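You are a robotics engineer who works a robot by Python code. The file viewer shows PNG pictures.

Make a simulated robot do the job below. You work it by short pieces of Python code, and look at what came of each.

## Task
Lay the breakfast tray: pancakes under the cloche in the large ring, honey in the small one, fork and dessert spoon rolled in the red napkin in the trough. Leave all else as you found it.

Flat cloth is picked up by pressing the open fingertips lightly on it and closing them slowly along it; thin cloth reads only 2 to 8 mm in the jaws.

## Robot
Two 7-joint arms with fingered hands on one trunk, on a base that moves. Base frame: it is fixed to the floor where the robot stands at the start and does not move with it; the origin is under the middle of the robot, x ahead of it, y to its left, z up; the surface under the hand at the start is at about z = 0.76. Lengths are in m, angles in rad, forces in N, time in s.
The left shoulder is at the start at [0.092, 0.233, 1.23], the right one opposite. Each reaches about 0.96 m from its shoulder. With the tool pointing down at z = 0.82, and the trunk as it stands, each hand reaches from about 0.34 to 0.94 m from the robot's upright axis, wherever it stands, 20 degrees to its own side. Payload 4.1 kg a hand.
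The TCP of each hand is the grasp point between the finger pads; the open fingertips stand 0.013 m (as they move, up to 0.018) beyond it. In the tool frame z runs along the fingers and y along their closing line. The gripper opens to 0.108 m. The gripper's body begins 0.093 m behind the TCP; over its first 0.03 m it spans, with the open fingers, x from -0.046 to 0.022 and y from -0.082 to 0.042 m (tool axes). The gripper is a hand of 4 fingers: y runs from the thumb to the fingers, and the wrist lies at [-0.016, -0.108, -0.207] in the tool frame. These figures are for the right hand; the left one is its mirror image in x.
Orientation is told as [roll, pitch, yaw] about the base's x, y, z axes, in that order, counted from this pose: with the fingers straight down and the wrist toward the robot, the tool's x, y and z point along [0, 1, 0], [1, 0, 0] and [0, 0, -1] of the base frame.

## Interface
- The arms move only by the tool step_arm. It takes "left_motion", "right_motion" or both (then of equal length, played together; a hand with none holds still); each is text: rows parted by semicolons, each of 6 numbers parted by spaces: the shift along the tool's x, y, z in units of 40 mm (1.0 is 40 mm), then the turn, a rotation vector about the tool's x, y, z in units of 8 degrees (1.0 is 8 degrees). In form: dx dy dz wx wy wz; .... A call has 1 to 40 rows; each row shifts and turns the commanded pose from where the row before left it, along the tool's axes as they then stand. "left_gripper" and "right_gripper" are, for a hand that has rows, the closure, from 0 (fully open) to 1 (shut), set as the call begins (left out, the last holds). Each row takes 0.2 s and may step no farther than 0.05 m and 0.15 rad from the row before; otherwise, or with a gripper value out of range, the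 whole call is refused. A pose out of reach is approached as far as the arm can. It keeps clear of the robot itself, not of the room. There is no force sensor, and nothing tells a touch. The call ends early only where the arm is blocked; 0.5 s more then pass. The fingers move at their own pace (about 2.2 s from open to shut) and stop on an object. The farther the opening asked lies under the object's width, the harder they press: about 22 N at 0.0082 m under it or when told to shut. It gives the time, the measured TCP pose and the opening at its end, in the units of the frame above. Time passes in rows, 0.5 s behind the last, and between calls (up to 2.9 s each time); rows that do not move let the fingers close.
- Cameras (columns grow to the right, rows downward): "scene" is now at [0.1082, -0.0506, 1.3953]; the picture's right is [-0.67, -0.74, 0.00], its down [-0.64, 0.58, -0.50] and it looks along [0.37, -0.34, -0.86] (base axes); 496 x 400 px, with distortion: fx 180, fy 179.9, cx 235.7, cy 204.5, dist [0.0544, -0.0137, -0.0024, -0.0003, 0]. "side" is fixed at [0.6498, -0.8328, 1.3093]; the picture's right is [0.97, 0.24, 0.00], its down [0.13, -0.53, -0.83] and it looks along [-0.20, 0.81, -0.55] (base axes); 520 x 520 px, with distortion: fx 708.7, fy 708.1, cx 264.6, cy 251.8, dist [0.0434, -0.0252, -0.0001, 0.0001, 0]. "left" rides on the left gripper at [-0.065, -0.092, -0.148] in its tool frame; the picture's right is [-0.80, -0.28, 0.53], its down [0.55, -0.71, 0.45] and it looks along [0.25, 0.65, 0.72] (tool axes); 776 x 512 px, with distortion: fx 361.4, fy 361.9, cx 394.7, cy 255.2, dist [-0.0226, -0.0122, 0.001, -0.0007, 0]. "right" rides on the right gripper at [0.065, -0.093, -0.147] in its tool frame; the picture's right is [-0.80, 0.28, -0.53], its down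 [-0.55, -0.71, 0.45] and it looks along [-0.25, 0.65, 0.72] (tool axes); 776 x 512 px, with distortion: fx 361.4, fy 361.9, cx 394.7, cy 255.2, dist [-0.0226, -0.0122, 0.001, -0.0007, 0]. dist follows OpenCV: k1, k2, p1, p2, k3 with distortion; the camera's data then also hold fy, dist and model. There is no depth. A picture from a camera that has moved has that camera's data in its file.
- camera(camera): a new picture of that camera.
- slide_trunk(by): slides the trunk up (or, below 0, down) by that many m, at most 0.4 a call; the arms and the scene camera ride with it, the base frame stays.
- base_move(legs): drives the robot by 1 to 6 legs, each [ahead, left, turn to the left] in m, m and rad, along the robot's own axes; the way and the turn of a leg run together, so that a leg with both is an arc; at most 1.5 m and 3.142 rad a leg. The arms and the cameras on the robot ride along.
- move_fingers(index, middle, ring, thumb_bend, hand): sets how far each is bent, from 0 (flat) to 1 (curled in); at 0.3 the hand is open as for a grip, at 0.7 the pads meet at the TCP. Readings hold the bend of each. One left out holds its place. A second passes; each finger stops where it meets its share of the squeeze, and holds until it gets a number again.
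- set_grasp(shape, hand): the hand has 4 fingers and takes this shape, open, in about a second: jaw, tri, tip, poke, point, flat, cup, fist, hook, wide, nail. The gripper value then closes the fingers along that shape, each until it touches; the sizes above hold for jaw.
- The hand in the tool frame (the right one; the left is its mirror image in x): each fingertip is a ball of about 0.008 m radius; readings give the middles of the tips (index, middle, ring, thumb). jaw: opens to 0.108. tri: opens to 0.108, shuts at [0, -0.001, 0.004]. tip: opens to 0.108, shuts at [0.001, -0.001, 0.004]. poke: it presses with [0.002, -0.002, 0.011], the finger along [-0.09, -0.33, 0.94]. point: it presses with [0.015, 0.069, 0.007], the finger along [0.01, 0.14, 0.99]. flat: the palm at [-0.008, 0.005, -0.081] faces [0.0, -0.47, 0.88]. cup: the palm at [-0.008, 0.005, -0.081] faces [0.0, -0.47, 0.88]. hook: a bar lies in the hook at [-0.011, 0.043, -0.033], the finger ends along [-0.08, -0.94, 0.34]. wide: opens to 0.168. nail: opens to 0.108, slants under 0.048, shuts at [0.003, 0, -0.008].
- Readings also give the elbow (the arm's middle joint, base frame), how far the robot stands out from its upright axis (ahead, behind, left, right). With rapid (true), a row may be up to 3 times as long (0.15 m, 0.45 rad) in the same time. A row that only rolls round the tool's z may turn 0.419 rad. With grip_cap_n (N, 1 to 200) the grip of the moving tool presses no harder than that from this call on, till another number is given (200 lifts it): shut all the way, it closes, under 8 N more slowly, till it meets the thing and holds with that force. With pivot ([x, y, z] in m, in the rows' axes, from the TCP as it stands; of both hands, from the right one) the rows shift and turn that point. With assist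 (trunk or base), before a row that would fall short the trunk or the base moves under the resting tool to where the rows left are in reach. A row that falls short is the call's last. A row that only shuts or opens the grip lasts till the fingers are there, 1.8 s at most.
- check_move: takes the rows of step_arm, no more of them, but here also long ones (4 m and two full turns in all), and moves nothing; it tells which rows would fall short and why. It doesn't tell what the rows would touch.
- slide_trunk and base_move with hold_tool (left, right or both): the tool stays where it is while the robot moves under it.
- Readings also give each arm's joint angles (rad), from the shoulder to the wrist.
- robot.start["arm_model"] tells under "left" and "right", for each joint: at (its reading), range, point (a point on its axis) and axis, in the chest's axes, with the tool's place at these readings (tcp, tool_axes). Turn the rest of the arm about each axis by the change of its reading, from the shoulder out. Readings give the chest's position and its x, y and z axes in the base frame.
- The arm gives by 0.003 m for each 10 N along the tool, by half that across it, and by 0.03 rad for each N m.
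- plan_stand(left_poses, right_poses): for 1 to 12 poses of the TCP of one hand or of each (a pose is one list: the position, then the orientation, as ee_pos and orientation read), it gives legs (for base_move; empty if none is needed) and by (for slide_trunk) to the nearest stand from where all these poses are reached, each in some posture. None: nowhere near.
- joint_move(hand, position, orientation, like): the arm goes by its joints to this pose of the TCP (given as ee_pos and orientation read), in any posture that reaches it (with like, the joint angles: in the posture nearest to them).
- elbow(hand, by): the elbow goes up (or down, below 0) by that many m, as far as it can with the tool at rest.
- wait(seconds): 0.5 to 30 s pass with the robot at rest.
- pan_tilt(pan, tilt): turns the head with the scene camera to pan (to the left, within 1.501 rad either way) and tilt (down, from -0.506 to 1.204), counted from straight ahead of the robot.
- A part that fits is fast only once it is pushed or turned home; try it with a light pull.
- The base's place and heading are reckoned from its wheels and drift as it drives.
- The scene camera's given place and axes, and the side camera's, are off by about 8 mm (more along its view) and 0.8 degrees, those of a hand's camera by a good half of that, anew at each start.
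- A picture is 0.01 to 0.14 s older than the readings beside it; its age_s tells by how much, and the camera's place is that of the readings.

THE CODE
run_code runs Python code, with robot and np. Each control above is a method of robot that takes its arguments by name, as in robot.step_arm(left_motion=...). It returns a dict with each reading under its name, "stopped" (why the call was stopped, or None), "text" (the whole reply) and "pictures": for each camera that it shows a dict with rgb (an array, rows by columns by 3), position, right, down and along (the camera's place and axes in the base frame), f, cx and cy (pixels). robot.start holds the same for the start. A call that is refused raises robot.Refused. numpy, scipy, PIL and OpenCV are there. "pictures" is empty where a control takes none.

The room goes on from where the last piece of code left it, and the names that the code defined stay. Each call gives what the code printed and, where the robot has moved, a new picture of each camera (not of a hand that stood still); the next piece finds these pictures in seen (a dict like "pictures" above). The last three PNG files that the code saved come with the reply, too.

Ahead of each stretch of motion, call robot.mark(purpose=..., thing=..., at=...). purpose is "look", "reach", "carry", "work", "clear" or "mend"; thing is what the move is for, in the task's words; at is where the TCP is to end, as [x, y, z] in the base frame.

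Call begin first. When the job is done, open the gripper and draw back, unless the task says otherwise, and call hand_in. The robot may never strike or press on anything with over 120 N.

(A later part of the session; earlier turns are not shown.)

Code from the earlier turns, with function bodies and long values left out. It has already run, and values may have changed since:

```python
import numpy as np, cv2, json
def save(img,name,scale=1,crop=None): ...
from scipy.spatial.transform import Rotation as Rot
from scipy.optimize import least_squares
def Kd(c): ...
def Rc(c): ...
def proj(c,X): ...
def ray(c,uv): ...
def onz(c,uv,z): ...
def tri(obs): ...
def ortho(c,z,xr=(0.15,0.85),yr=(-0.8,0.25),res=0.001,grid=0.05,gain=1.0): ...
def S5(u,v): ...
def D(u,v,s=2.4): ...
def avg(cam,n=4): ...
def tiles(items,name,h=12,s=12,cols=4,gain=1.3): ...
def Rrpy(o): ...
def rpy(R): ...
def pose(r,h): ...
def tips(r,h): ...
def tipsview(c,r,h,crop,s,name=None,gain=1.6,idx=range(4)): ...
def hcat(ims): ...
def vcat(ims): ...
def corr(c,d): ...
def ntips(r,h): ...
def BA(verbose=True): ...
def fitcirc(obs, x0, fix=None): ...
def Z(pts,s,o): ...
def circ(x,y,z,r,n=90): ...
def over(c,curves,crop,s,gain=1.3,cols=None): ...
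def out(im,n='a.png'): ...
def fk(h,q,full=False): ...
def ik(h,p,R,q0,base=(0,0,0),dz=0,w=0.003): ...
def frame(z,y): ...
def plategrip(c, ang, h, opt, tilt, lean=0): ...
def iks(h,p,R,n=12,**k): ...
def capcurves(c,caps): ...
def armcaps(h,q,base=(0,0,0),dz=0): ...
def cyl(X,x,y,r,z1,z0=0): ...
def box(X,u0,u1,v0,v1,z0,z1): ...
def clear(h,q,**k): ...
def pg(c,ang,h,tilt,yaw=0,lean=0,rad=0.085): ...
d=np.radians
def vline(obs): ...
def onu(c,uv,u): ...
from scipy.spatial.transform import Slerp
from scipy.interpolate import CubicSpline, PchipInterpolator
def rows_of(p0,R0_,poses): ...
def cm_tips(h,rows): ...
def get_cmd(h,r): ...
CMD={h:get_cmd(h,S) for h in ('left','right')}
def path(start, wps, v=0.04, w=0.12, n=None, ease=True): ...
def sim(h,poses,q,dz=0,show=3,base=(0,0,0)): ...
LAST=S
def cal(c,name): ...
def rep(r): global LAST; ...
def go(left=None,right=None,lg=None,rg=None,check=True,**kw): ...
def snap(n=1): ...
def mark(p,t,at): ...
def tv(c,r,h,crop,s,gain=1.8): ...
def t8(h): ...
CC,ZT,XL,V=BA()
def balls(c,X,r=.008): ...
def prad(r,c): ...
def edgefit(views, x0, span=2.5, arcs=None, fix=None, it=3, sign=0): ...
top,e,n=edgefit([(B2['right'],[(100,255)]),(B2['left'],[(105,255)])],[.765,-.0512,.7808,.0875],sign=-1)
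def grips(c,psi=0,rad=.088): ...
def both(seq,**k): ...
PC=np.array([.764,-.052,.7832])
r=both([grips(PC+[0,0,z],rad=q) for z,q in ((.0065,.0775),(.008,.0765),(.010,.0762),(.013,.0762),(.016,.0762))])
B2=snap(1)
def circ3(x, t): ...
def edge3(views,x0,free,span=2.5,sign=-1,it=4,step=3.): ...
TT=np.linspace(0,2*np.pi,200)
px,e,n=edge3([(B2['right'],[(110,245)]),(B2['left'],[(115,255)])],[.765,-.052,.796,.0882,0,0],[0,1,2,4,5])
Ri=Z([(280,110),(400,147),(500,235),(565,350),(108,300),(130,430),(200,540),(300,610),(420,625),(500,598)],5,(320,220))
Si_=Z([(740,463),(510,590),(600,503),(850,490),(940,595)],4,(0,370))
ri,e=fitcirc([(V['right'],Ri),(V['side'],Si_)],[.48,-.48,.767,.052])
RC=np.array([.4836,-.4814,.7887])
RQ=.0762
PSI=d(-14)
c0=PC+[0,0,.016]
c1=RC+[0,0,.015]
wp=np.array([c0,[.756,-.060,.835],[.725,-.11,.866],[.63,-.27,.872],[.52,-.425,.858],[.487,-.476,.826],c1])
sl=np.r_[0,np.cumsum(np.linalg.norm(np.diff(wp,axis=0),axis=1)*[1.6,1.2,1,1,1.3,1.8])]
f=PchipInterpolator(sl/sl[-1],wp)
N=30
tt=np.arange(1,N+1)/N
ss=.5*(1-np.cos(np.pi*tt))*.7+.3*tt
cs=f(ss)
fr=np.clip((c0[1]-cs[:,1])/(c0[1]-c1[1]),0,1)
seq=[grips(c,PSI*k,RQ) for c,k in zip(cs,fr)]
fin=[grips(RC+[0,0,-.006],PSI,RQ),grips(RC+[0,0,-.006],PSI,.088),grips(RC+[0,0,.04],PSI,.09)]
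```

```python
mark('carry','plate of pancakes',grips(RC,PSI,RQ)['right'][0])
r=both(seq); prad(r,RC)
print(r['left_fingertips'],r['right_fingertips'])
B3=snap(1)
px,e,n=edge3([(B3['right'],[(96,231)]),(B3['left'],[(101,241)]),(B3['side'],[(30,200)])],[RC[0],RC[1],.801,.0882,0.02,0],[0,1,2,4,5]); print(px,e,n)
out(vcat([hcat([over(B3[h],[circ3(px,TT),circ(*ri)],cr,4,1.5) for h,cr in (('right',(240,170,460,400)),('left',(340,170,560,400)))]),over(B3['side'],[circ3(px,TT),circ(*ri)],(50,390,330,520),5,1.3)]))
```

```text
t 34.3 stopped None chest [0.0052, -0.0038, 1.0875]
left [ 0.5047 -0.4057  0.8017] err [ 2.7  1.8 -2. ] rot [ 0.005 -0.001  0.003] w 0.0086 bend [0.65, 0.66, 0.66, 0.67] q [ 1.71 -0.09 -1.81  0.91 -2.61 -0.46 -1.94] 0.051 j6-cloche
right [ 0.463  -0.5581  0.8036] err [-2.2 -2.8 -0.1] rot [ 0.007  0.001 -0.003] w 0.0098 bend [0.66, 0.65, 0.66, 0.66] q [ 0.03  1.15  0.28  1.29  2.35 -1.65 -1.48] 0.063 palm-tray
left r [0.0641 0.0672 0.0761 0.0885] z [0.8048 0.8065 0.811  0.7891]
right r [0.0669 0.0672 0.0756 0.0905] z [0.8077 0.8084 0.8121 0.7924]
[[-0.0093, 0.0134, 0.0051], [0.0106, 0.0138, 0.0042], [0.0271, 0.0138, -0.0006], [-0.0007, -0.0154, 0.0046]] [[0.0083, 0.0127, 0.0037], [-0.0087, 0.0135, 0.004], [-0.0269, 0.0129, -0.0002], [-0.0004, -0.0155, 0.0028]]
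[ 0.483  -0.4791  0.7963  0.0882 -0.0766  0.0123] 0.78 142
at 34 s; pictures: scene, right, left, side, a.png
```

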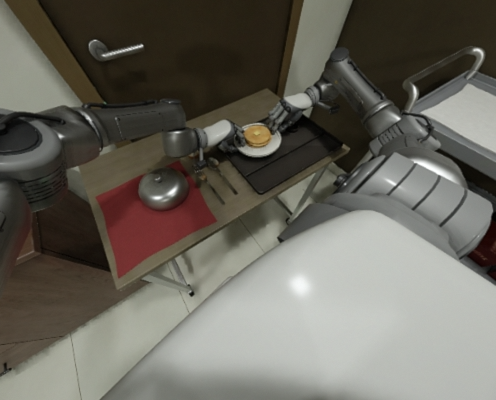

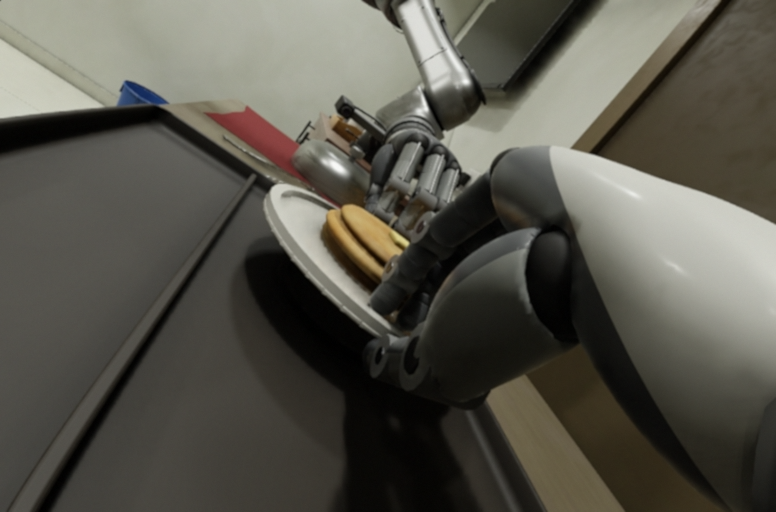

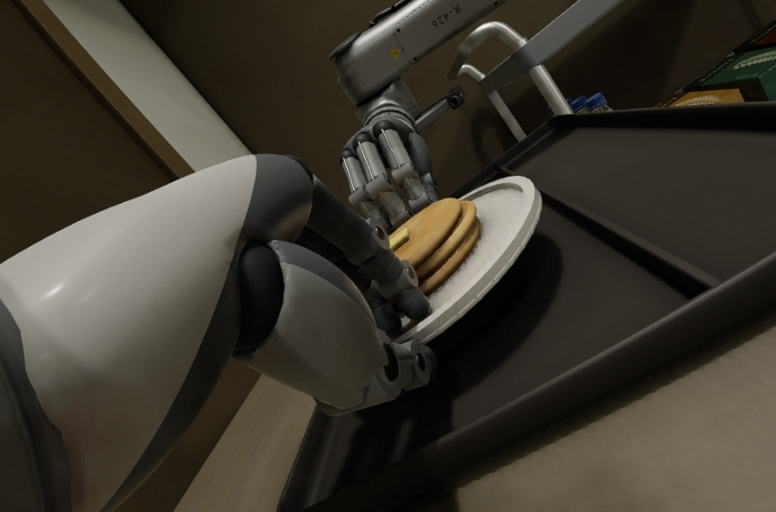

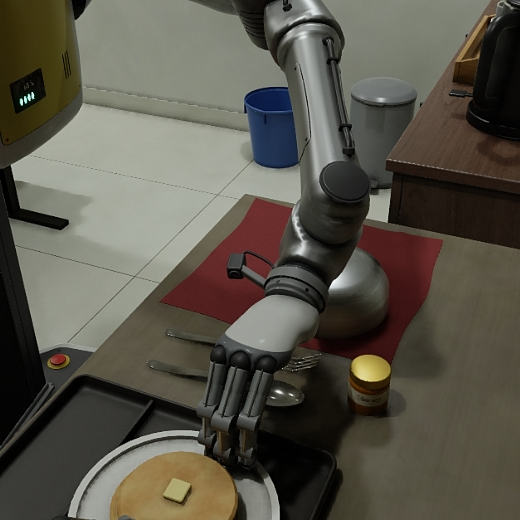

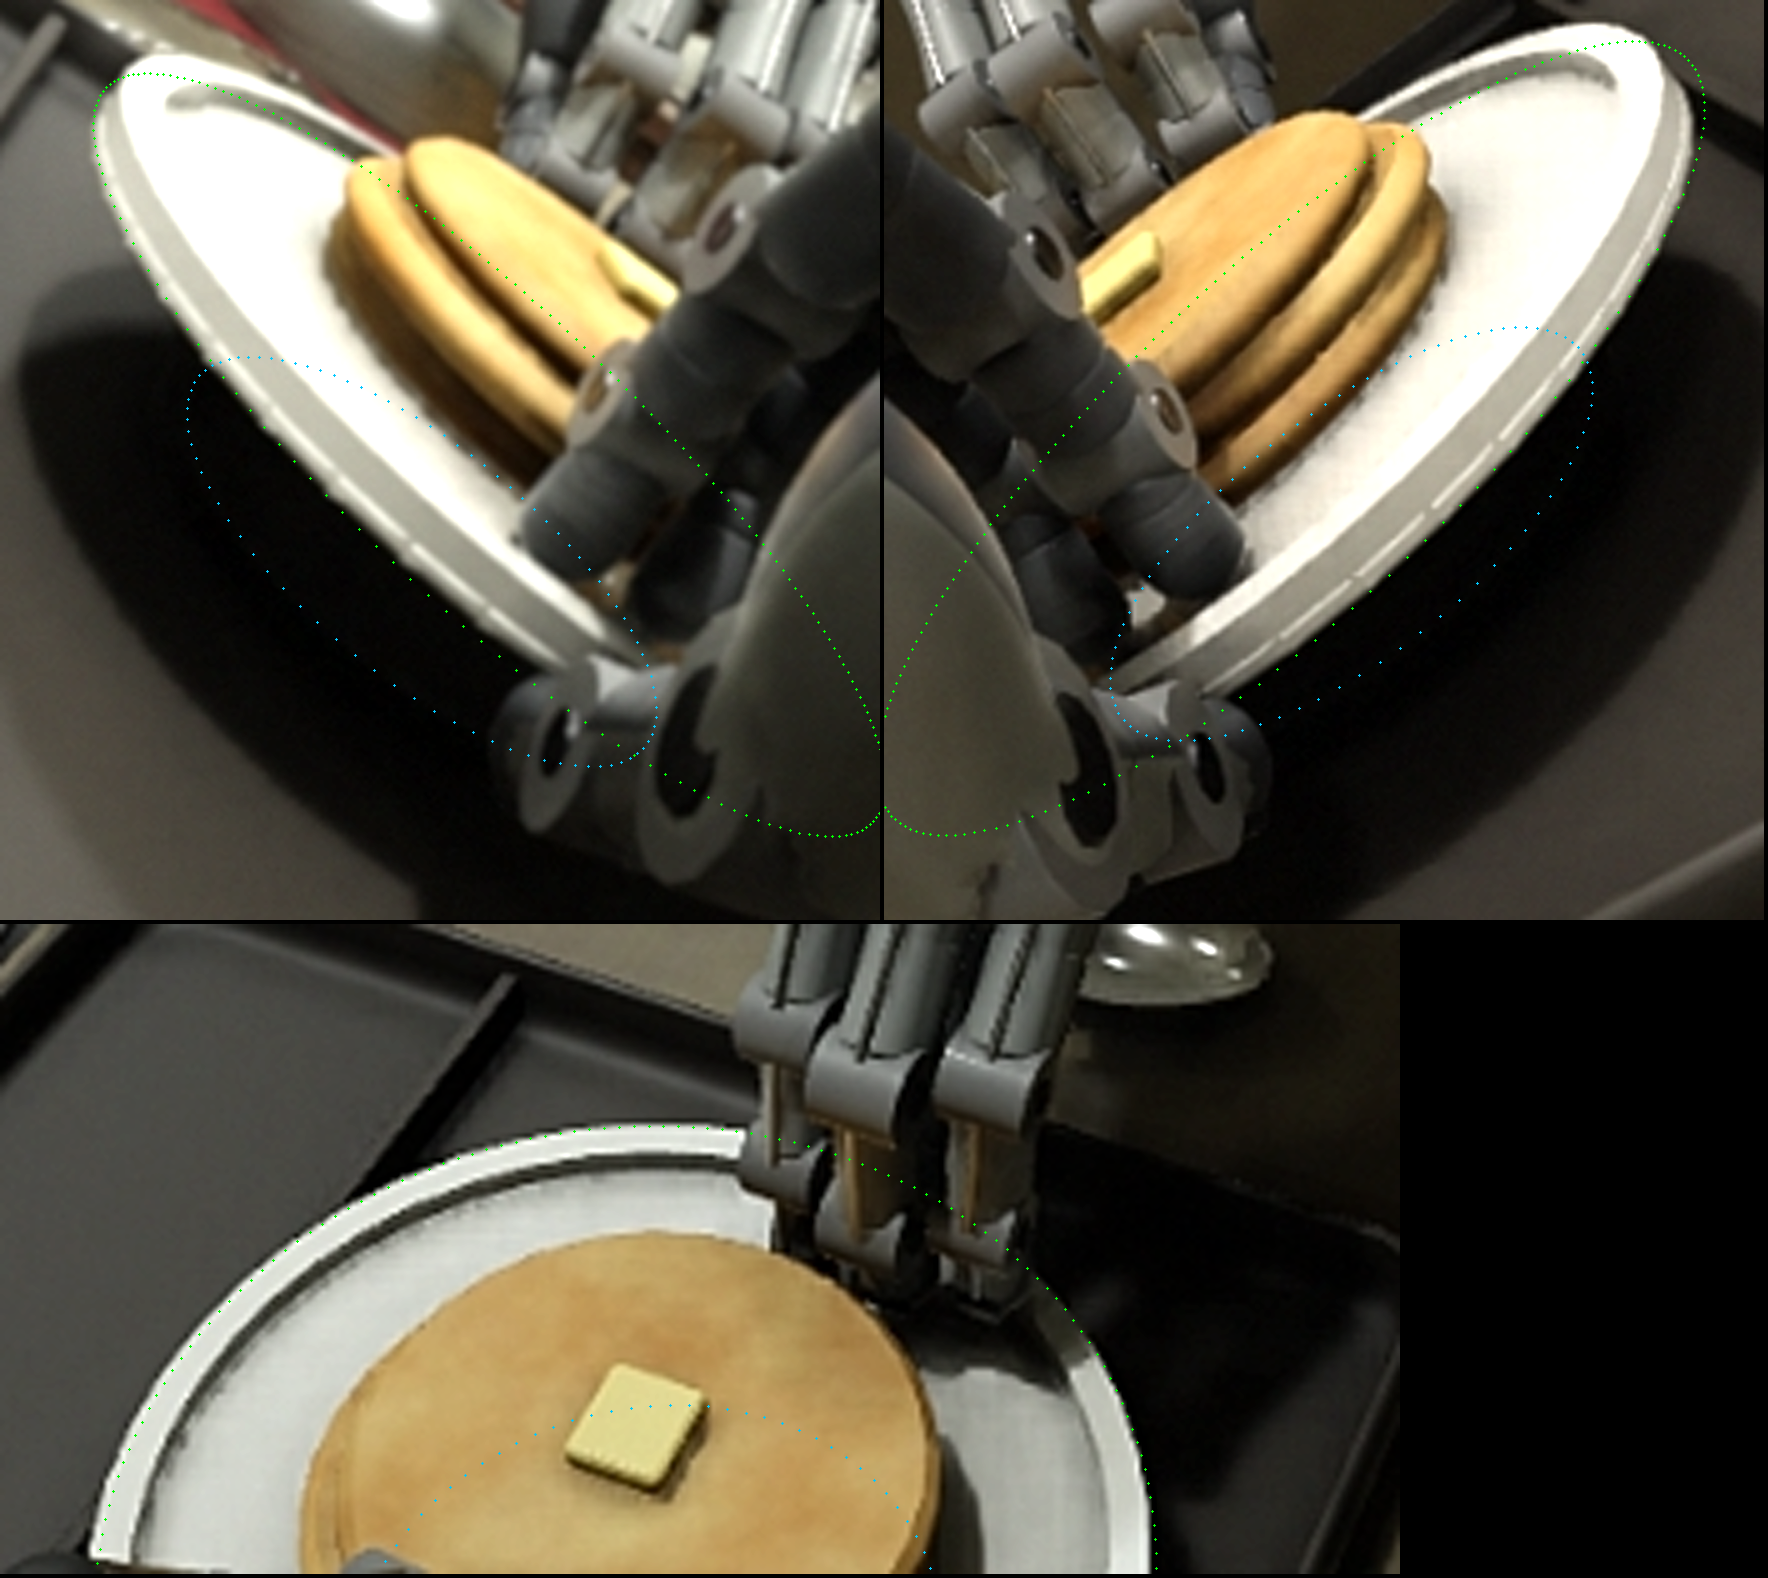

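```python
def fit3(obs,x0,free):
    x=np.array(x0,float)
    def res(y):
        z=x.copy();z[free]=y; r=[]
        for c,uv in obs:
            Cc=proj(c,circ3(z,np.linspace(0,2*np.pi,3000))); r+=list(np.min(np.linalg.norm(np.array(uv)[:,None]-Cc[None],axis=2),1))
        return r
    o=least_squares(res,x[free],x_scale=.003,diff_step=1e-3); x[free]=o.x; return x,np.round(np.mean(o.fun),2)
oR=Z([(160,54),(122,85),(150,200),(260,345),(400,490),(560,605),(260,80),(370,140)],4,(240,170))
oL=Z(np.array([(1610,23),(1662,65),(1635,190),(1530,345),(1390,490),(1220,620),(1500,45),(1350,113)])-[884,0],4,(340,170))
oS=Z(np.array([(650,1122),(400,1172),(200,1322),(92,1540),(1150,1540),(1100,1375)])-[0,924],5,(50,390))
p0,e=fit3([(B3['right'],oR),(B3['left'],oL),(B3['side'],oS)],[.483,-.481,.803,.0882,-.05,0.01],[0,1,2,4,5]); print(p0,e)
px,e,n=edge3([(B3['right'],[(96,231)]),(B3['left'],[(101,241)]),(B3['side'],[(20,45),(95,200)])],p0,[0,1,2,4,5],span=1.8); print(px,e,n)
out(vcat([hcat([over(B3[h],[circ3(px,TT)],cr,4,1.1) for h,cr in (('right',(240,170,460,400)),('left',(340,170,560,400)))]),over(B3['side'],[circ3(px,TT)],(50,390,330,520),5,1.1)]))
```

```text
[ 0.4835 -0.483   0.8052  0.0882 -0.0359 -0.0154] 1.19
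[ 0.4845 -0.4829  0.8044  0.0882 -0.0504 -0.0145] 0.4 135
at 34 s; pictures: a.png
```

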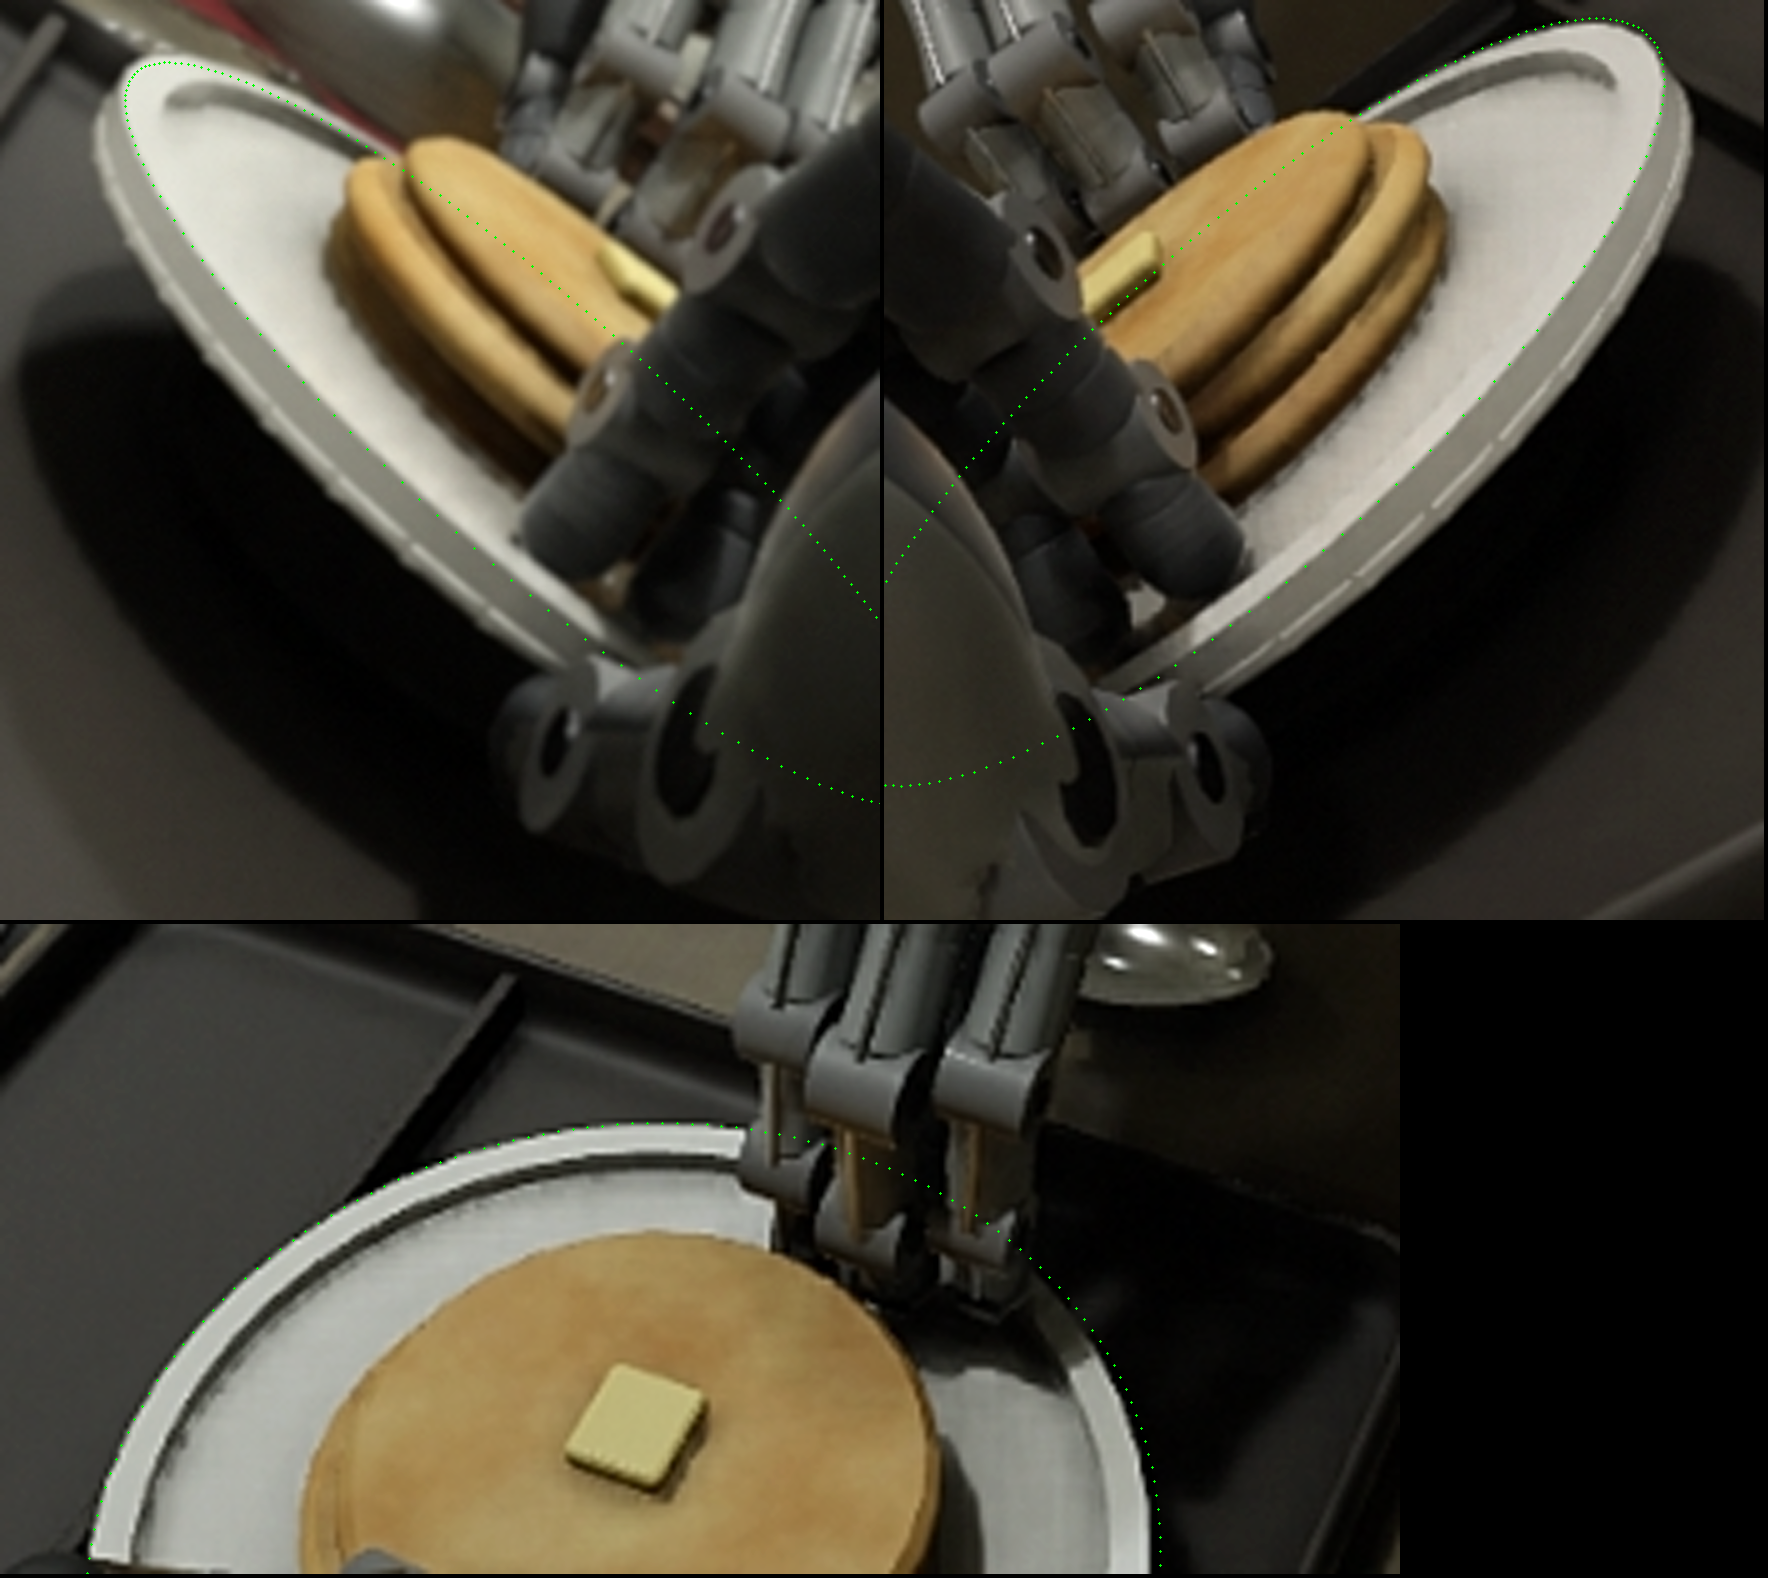

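```python
RC2=np.array([.4838,-.4798,0])
r=both([grips(RC2+[0,0,z],PSI,q) for z,q in ((.801,.0762),(.797,.0762),(.793,.0765),(.790,.077),(.7885,.0785),(.788,.080))]); prad(r,RC)
mark('clear','plate of pancakes',grips(RC2+[0,0,.82],PSI,.087)['right'][0])
r=both([grips(RC2+[0,0,z],PSI,q) for z,q in ((.7885,.0815),(.789,.083),(.789,.0845),(.789,.086),(.791,.0868),(.797,.087),(.808,.0875),(.82,.089))],lg=.84,rg=.84); prad(r,RC)
B3=snap(1)
px,e,n=edge3([(B3['right'],[(96,231)]),(B3['left'],[(101,241)]),(B3['side'],[(20,45),(95,200)])],[.4836,-.4814,.7863,.0882,0,0],[0,1,2,4,5],span=1.8); print(px,e,n)
p_=np.array([.4836,-.4814,.7863,.0882,0,0])
out(vcat([hcat([over(B3[h],[circ3(px,TT),circ3(p_,TT)],cr,4,1.1) for h,cr in (('right',(220,190,440,420)),('left',(360,190,580,420)))]),over(B3['side'],[circ3(px,TT),circ3(p_,TT)],(50,390,330,520),5,1.1)]))
```

```text
t 36.0 stopped None chest [0.0047, -0.0046, 1.0902]
left [ 0.5036 -0.4031  0.7874] err [ 0.4 -0.9 -0.6] rot [ 0.003 -0.001  0.006] w 0.0113 bend [0.65, 0.65, 0.66, 0.66] q [ 1.65 -0.09 -1.77  0.9  -2.7  -0.45 -1.92] 0.034 j6-cloche
right [ 0.4623 -0.5591  0.7875] err [-2.1 -1.7 -0.5] rot [ 0.011 -0.    -0.004] w 0.0098 bend [0.65, 0.64, 0.66, 0.67] q [ 0.04  1.13  0.26  1.25  2.32 -1.67 -1.51] 0.046 palm-tray
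left r [0.0668 0.0689 0.0776 0.09  ] z [0.792  0.7923 0.7967 0.7771]
right r [0.0672 0.0672 0.0765 0.0902] z [0.7917 0.792  0.796  0.7773]
t 38.7 stopped None chest [0.0043, -0.0043, 1.0902]
left [ 0.5046 -0.3952  0.8202] err [-0.7 -1.8  0.2] rot [0.005 0.001 0.002] w 0.0185 bend [0.64, 0.64, 0.64, 0.63] q [ 1.72 -0.03 -1.76  0.99 -2.67 -0.43 -1.9 ] 0.068 j6-cloche
right [ 0.4621 -0.5647  0.8208] err [-0.2  1.5  0.8] rot [ 0.004 -0.001  0.   ] w 0.0178 bend [0.64, 0.64, 0.64, 0.63] q [ 0.04  1.17  0.3   1.28  2.35 -1.68 -1.46] 0.078 palm-tray
left r [0.0726 0.0757 0.0818 0.1012] z [0.8254 0.8262 0.8307 0.8082]
right r [0.0701 0.0733 0.0783 0.0982] z [0.8261 0.8272 0.8313 0.8081]
[ 0.4846 -0.482   0.7856  0.0882 -0.0032 -0.0024] 0.31 133
at 39 s; pictures: scene, right, left, side, a.png
```

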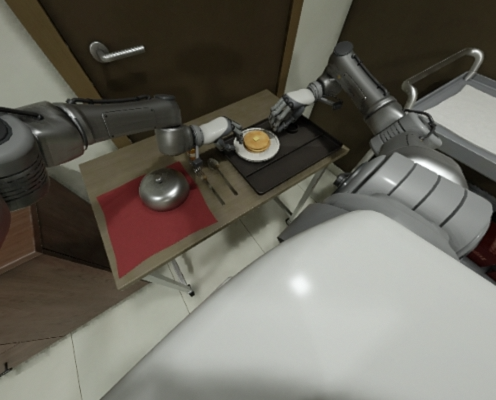

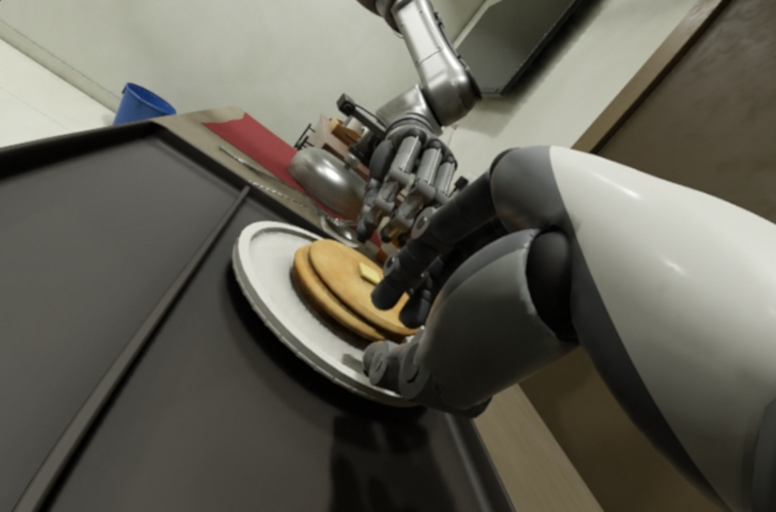

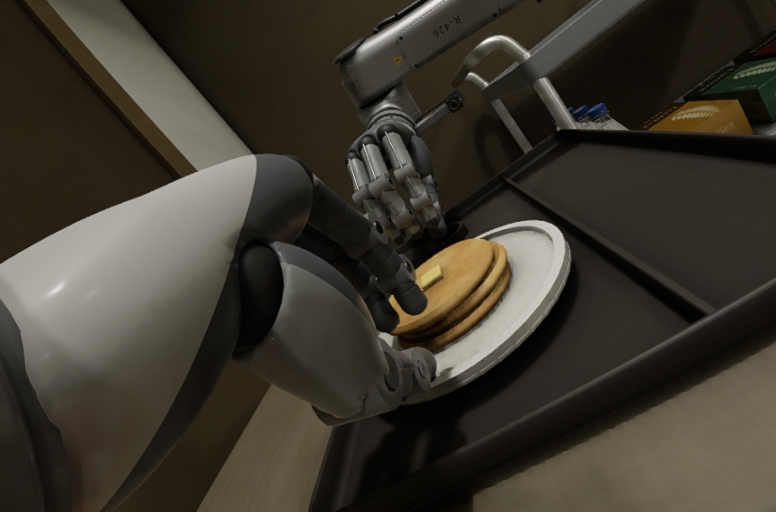

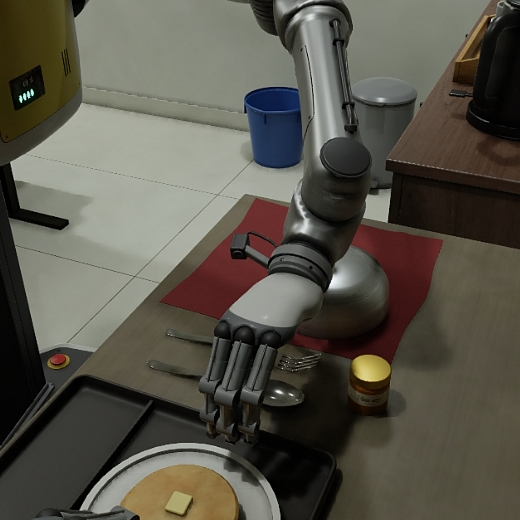

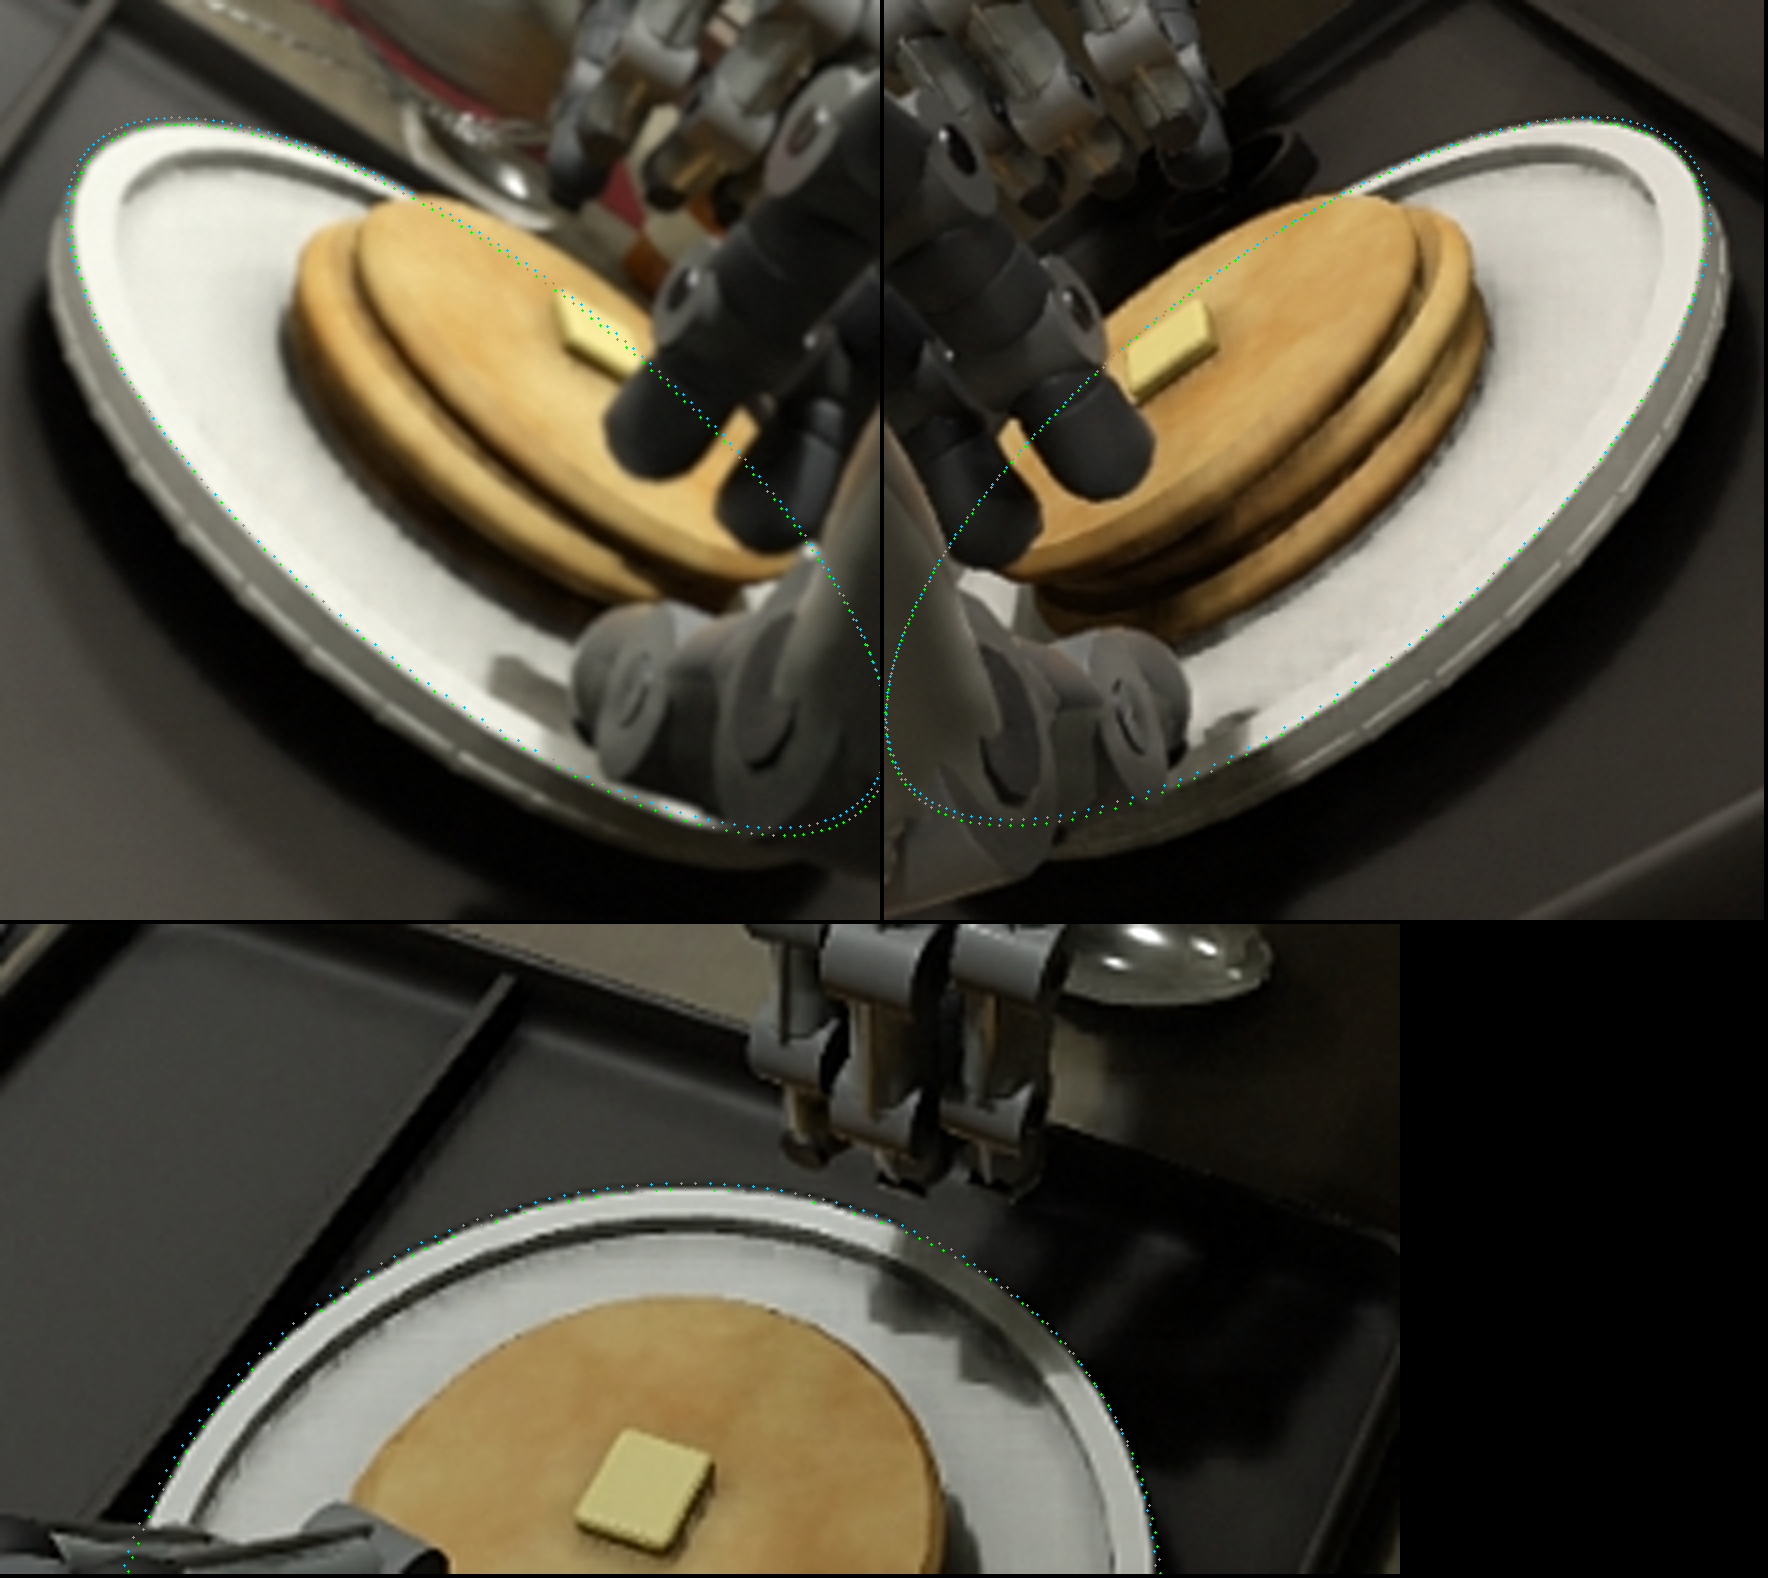

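```python
PL=px.copy()
kx,ky=.5465,-.1041
cur=[circ(kx,ky,.839,.0105,40),circ(kx,ky,.827,.0115,40),circ(kx,ky,.818,.0055,30),circ(kx,ky,.7625,.0765,120)]
hx,hy=.6203,-.2744
hc=[circ(hx,hy,.8089,.021,50),circ(hx,hy,.797,.0215,50),circ(hx,hy,.761,.0215,50)]
sr,e=fitcirc([(V['right'],Z([(1075,832),(1125,885),(1142,965),(1125,1035),(1085,1054),(1020,1020),(980,940)],5,(320,220))),(V['l1'],Z(np.array([(1185,92),(1203,105),(1150,162),(1060,217),(995,238),(983,220),(1040,160),(1120,112)])-[844,0],9,(590,45)))],[.45,-.67,.775,.025]); print('small ring inner top',sr,e)
out(vcat([hcat([over(V['side'],cur,(255,230,400,345),6,1.3),over(V['l1'],cur,(615,160,776,370),4,1.3)]),hcat([over(V['side'],hc,(340,345,400,425),7,1.3),over(V['right'],hc,(240,30,320,110),7,1.3),over(V['l1'],hc,(550,165,620,235),8,1.3)])]))
rc=[circ(*sr,n=50),circ(sr[0],sr[1],.764,sr[3]+.003,50)]
out(hcat([over(V['right'],rc,(495,375,560,445),10,2.2),over(V['l1'],rc,(598,48,645,85),14,3.5),over(B2['scene'],rc,(280,117,303,140),24,2.5)]),'b.png')
```

```text
small ring inner top [ 0.4541 -0.6606  0.779   0.0227] 1.24
at 39 s; pictures: a.png, b.png
```

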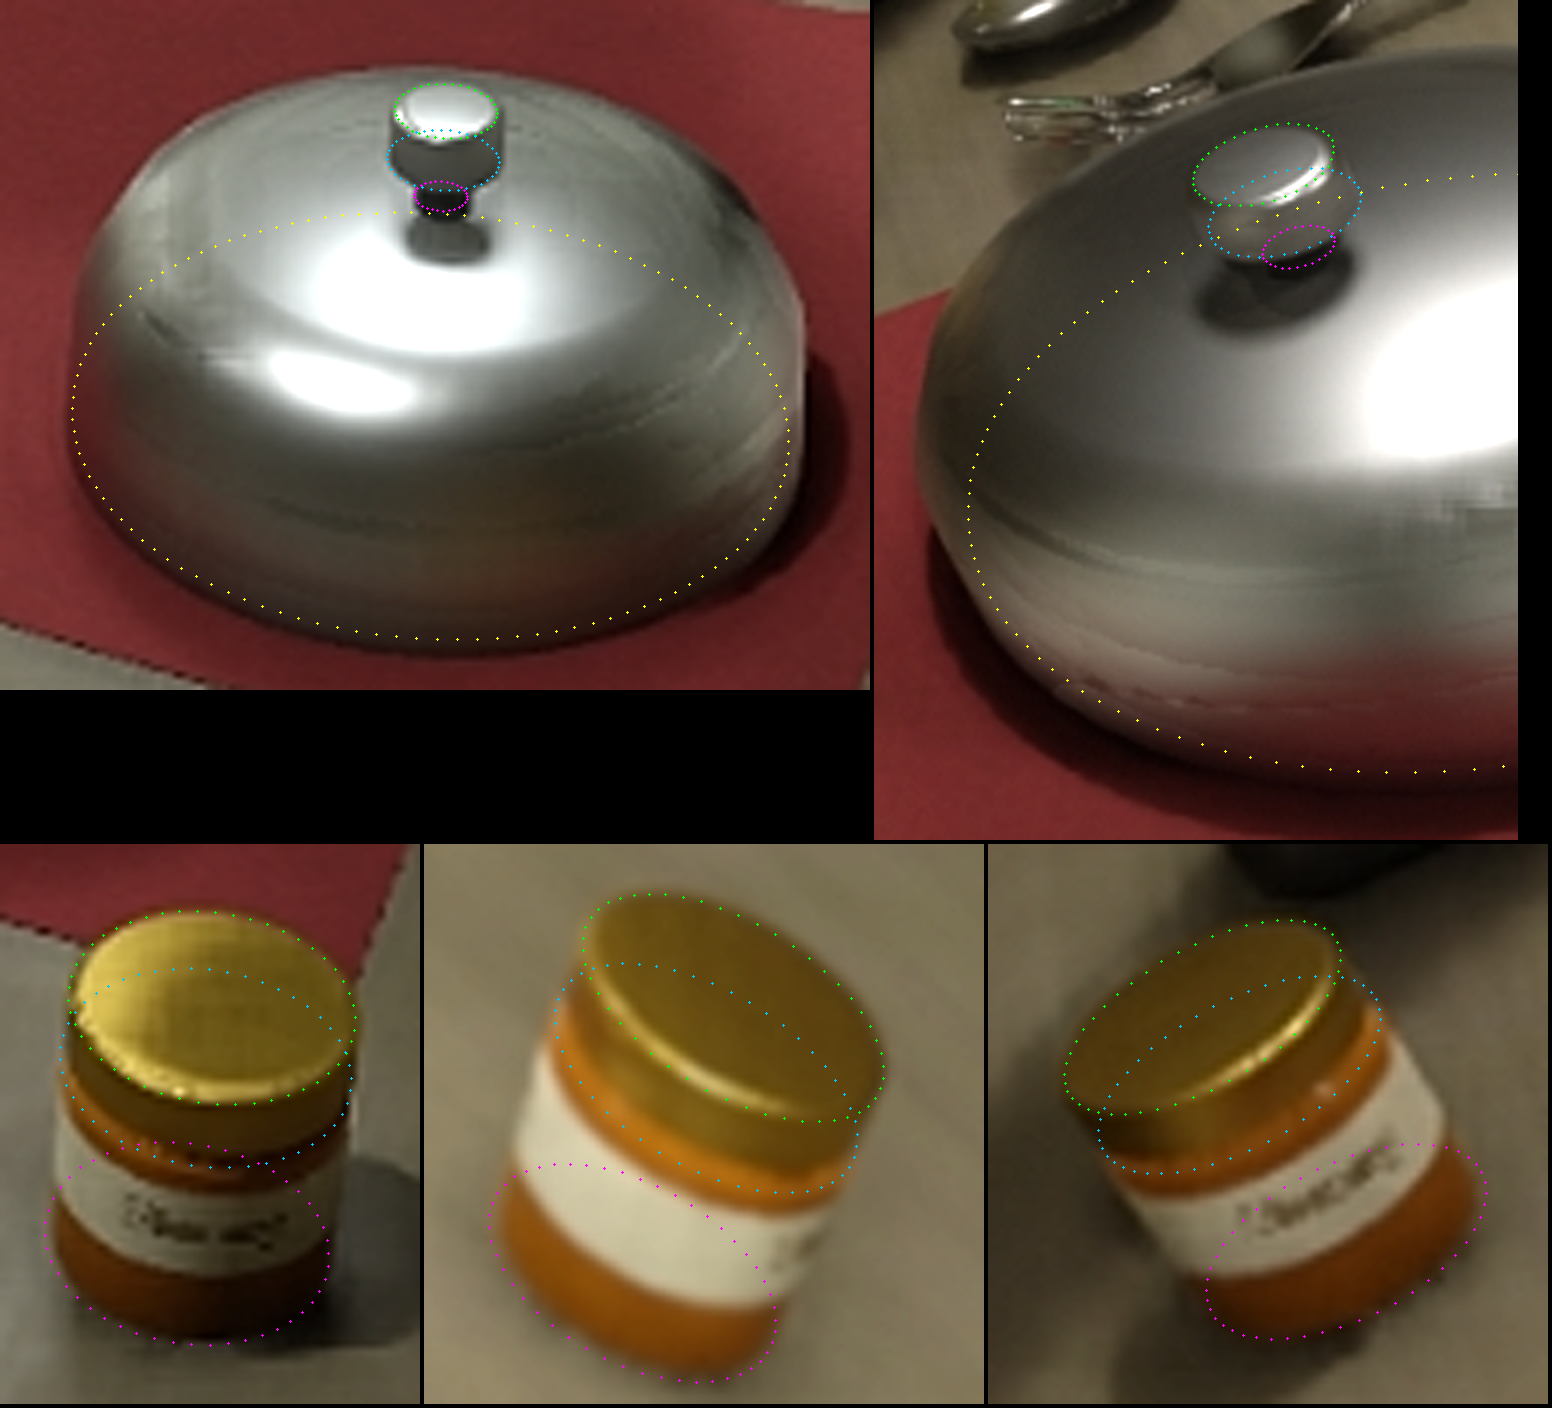

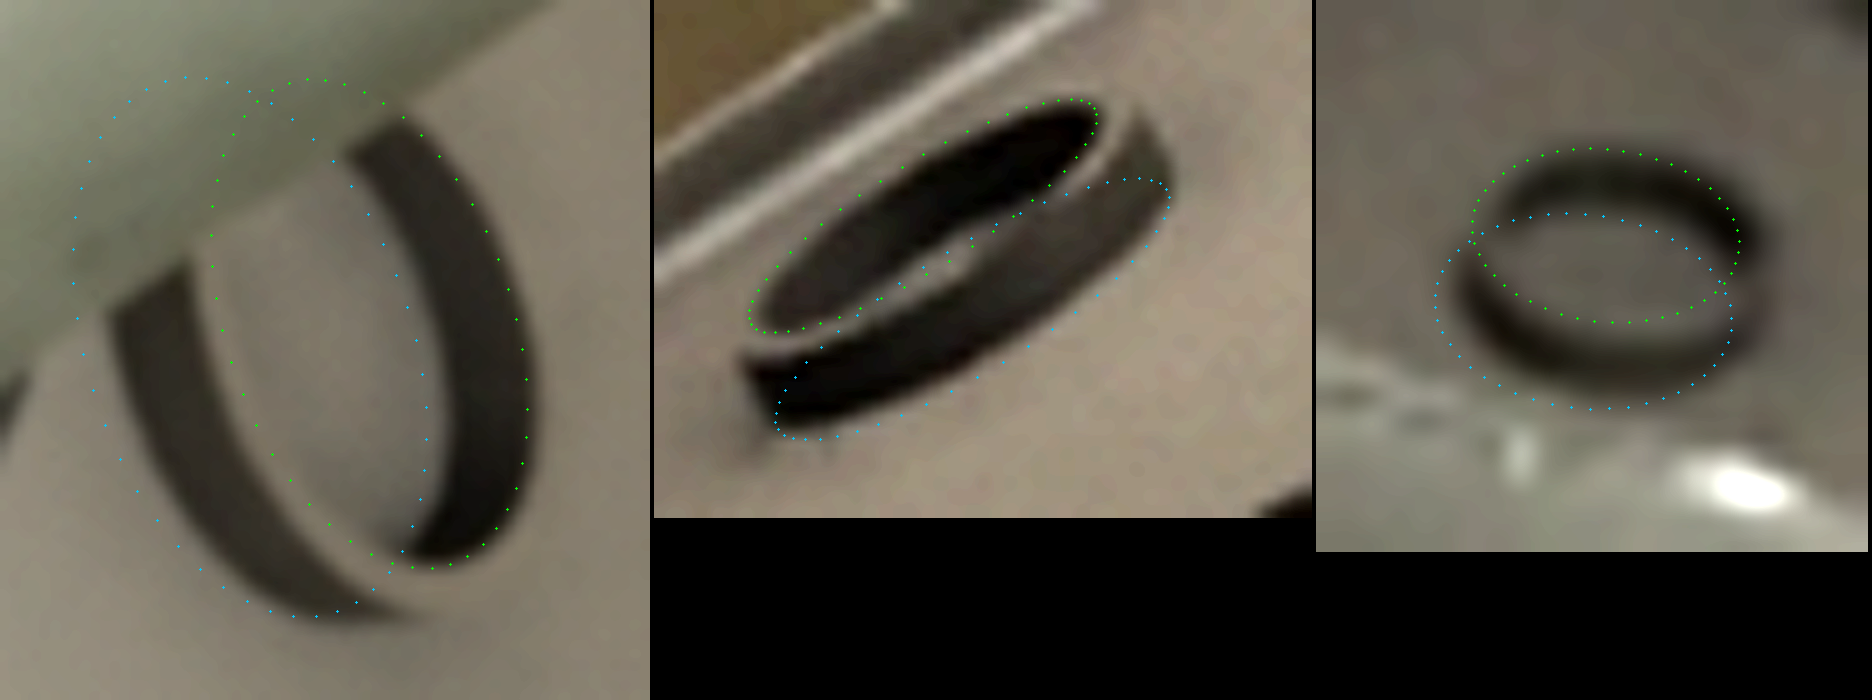

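```python
cb,e=fitcirc([(V['side'],Z([(450,658),(250,622),(130,548),(650,612),(750,545)],6,(255,230))),(V['l1'],Z(np.array([(1400,790),(1200,760),(1080,700),(1500,786)])-[874,0],4,(615,160))),(V['right'],D(np.array([170,60,260,5]),np.array([139,126,124,107]),2).T)],[kx,ky,.763,.08]); print('cloche base',cb,e)
def Rd(yaw,pitch=0,roll=0): return Rrpy([d(roll),d(pitch),d(yaw)])
def slerp(A,B,t): return Slerp([0,1],Rot.from_matrix([A,B]))(t).as_matrix()
RK=Rd(20); KN_=np.array([kx,ky,.8345])
lw=(np.array([.60,.19,.93]),Rd(-35,-5))
pl_=path(CMD['left'],[(np.array([.53,-.33,.875]),slerp(CMD['left'][1],lw[1],.12)),(np.array([.57,-.08,.93]),slerp(CMD['left'][1],lw[1],.55)),lw],n=18)
pr_=path(CMD['right'],[(np.array([.465,-.53,.87]),slerp(CMD['right'][1],RK,.15)),(np.array([.51,-.30,.895]),slerp(CMD['right'][1],RK,.65)),(KN_+[0,0,.035],RK)],n=18)
ql=sim('left',pl_,LAST['left_joint angles'],dz=-.12,show=4); qr=sim('right',pr_,LAST['right_joint angles'],dz=-.12,show=4)
def mutual(ql,qr,dz=-.12):
    A,B=armcaps('left',ql,dz=dz),armcaps('right',qr,dz=dz); best=(9,)
    for n,(a,b,r1) in A.items():
        for m,(c,e,r2) in B.items():
            dd=np.linalg.norm(np.linspace(a,b,10)[:,None]-np.linspace(c,e,10)[None],axis=2).min()-r1-r2
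            if dd<best[0]: best=(round(float(dd),3),n,m)
    return best
print(mutual(ql,qr),min(np.linalg.norm(a[0]-b[0]) for a,b in zip(pl_,pr_)))
mark('reach','cloche',KN_)
r=go(pl_,pr_,rg=.58)
B4=snap(1); print(r['right_fingertips'])
cur=[circ(kx,ky,.839,.0105,40),circ(kx,ky,.827,.0115,40),circ(*cb,n=150)]
out(hcat([over(B4['right'],cur+[balls(B4['right'],tips(r,'right')-[0,0,.035])],(150,200,520,512),3,1.2),over(B4['side'],cur+[balls(B4['side'],tips(r,'right'))],(255,170,400,345),5,1.3)]))
```

```text
cloche base [ 0.5457 -0.1034  0.7579  0.077 ] 0.6
0 0.000 [ 1.73  0.01 -1.77  1.03 -2.66 -0.41 -1.89] [0.44 0.08 1.12] 0.07 j6-cloche
4 0.000 [ 1.89  0.35 -1.82  1.45 -2.49 -0.16 -1.83] [0.46 0.19 1.22] 0.114 palm-cloche
8 0.000 [ 2.04  0.66 -1.97  1.76 -2.37 -0.01 -1.77] [0.42 0.29 1.3 ] 0.128 palm-cloche
12 0.000 [ 2.2   0.84 -2.26  1.9  -2.3   0.02 -1.7 ] [0.37 0.34 1.35] 0.17 palm-cloche
16 0.009 [ 2.35  0.94 -2.54  2.01 -2.71  0.08 -1.2 ] [0.33 0.37 1.38] 0.176 palm-cab
17 0.015 [ 2.33  1.   -2.54  1.99 -2.46  0.1  -1.49] [0.32 0.39 1.38] 0.171 palm-cab
0 0.000 [ 0.01  1.18  0.3   1.33  2.35 -1.62 -1.41] [ 0.1  -0.6   0.96] 0.087 palm-tray
4 0.000 [-0.23  1.32  0.39  1.87  2.25 -1.1  -0.96] [ 0.05 -0.61  1.01] 0.139 palm-tray
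8 0.000 [-0.08  1.57  0.    2.31  1.64 -0.6  -0.08] [ 0.09 -0.62  1.09] 0.153 palm-tray
12 0.000 [ 0.47  1.19 -0.45  2.48  0.95 -1.17  0.68] [ 0.22 -0.58  0.98] 0.129 palm-cloche
16 0.000 [ 0.79  0.81 -0.79  2.39  0.71 -1.62  1.02] [ 0.35 -0.47  0.93] 0.074 palm-cloche
17 0.000 [ 0.82  0.77 -0.82  2.37  0.69 -1.66  1.05] [ 0.36 -0.45  0.93] 0.071 palm-cloche
(0.234, 'cam', 'cam') 0.18340381830156197
Traceback (most recent call last):
  File "code35", line 19, in <module>
    r=go(pl_,pr_,rg=.58)
  File "code15", line 20, in go
    if not t.startswith('every row is in reach'): raise RuntimeError(t)
                                                  ^^^^^^^^^^^^^^^^^^^^^
RuntimeError: left hand would fall short: row 17, 18 (row 17: joint 3, 5 at its end (1 is at the shoulder); short by 0.014 m and 0.017 rad; another posture of the arm reaches the last pose; with assist the robot looks for a place from which the rows are in reach)
left fingertips at the last pose, as now bent (base frame): [[0.608, 0.173, 0.927], [0.619, 0.189, 0.927], [0.629, 0.202, 0.931], [0.586, 0.199, 0.926]]
right fingertips at the last pose, as now bent (base frame): [[0.558, -0.09, 0.866], [0.565, -0.108, 0.866], [0.572, -0.124, 0.87], [0.53, -0.11, 0.867]]
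at 39 s; pictures: scene, side
```

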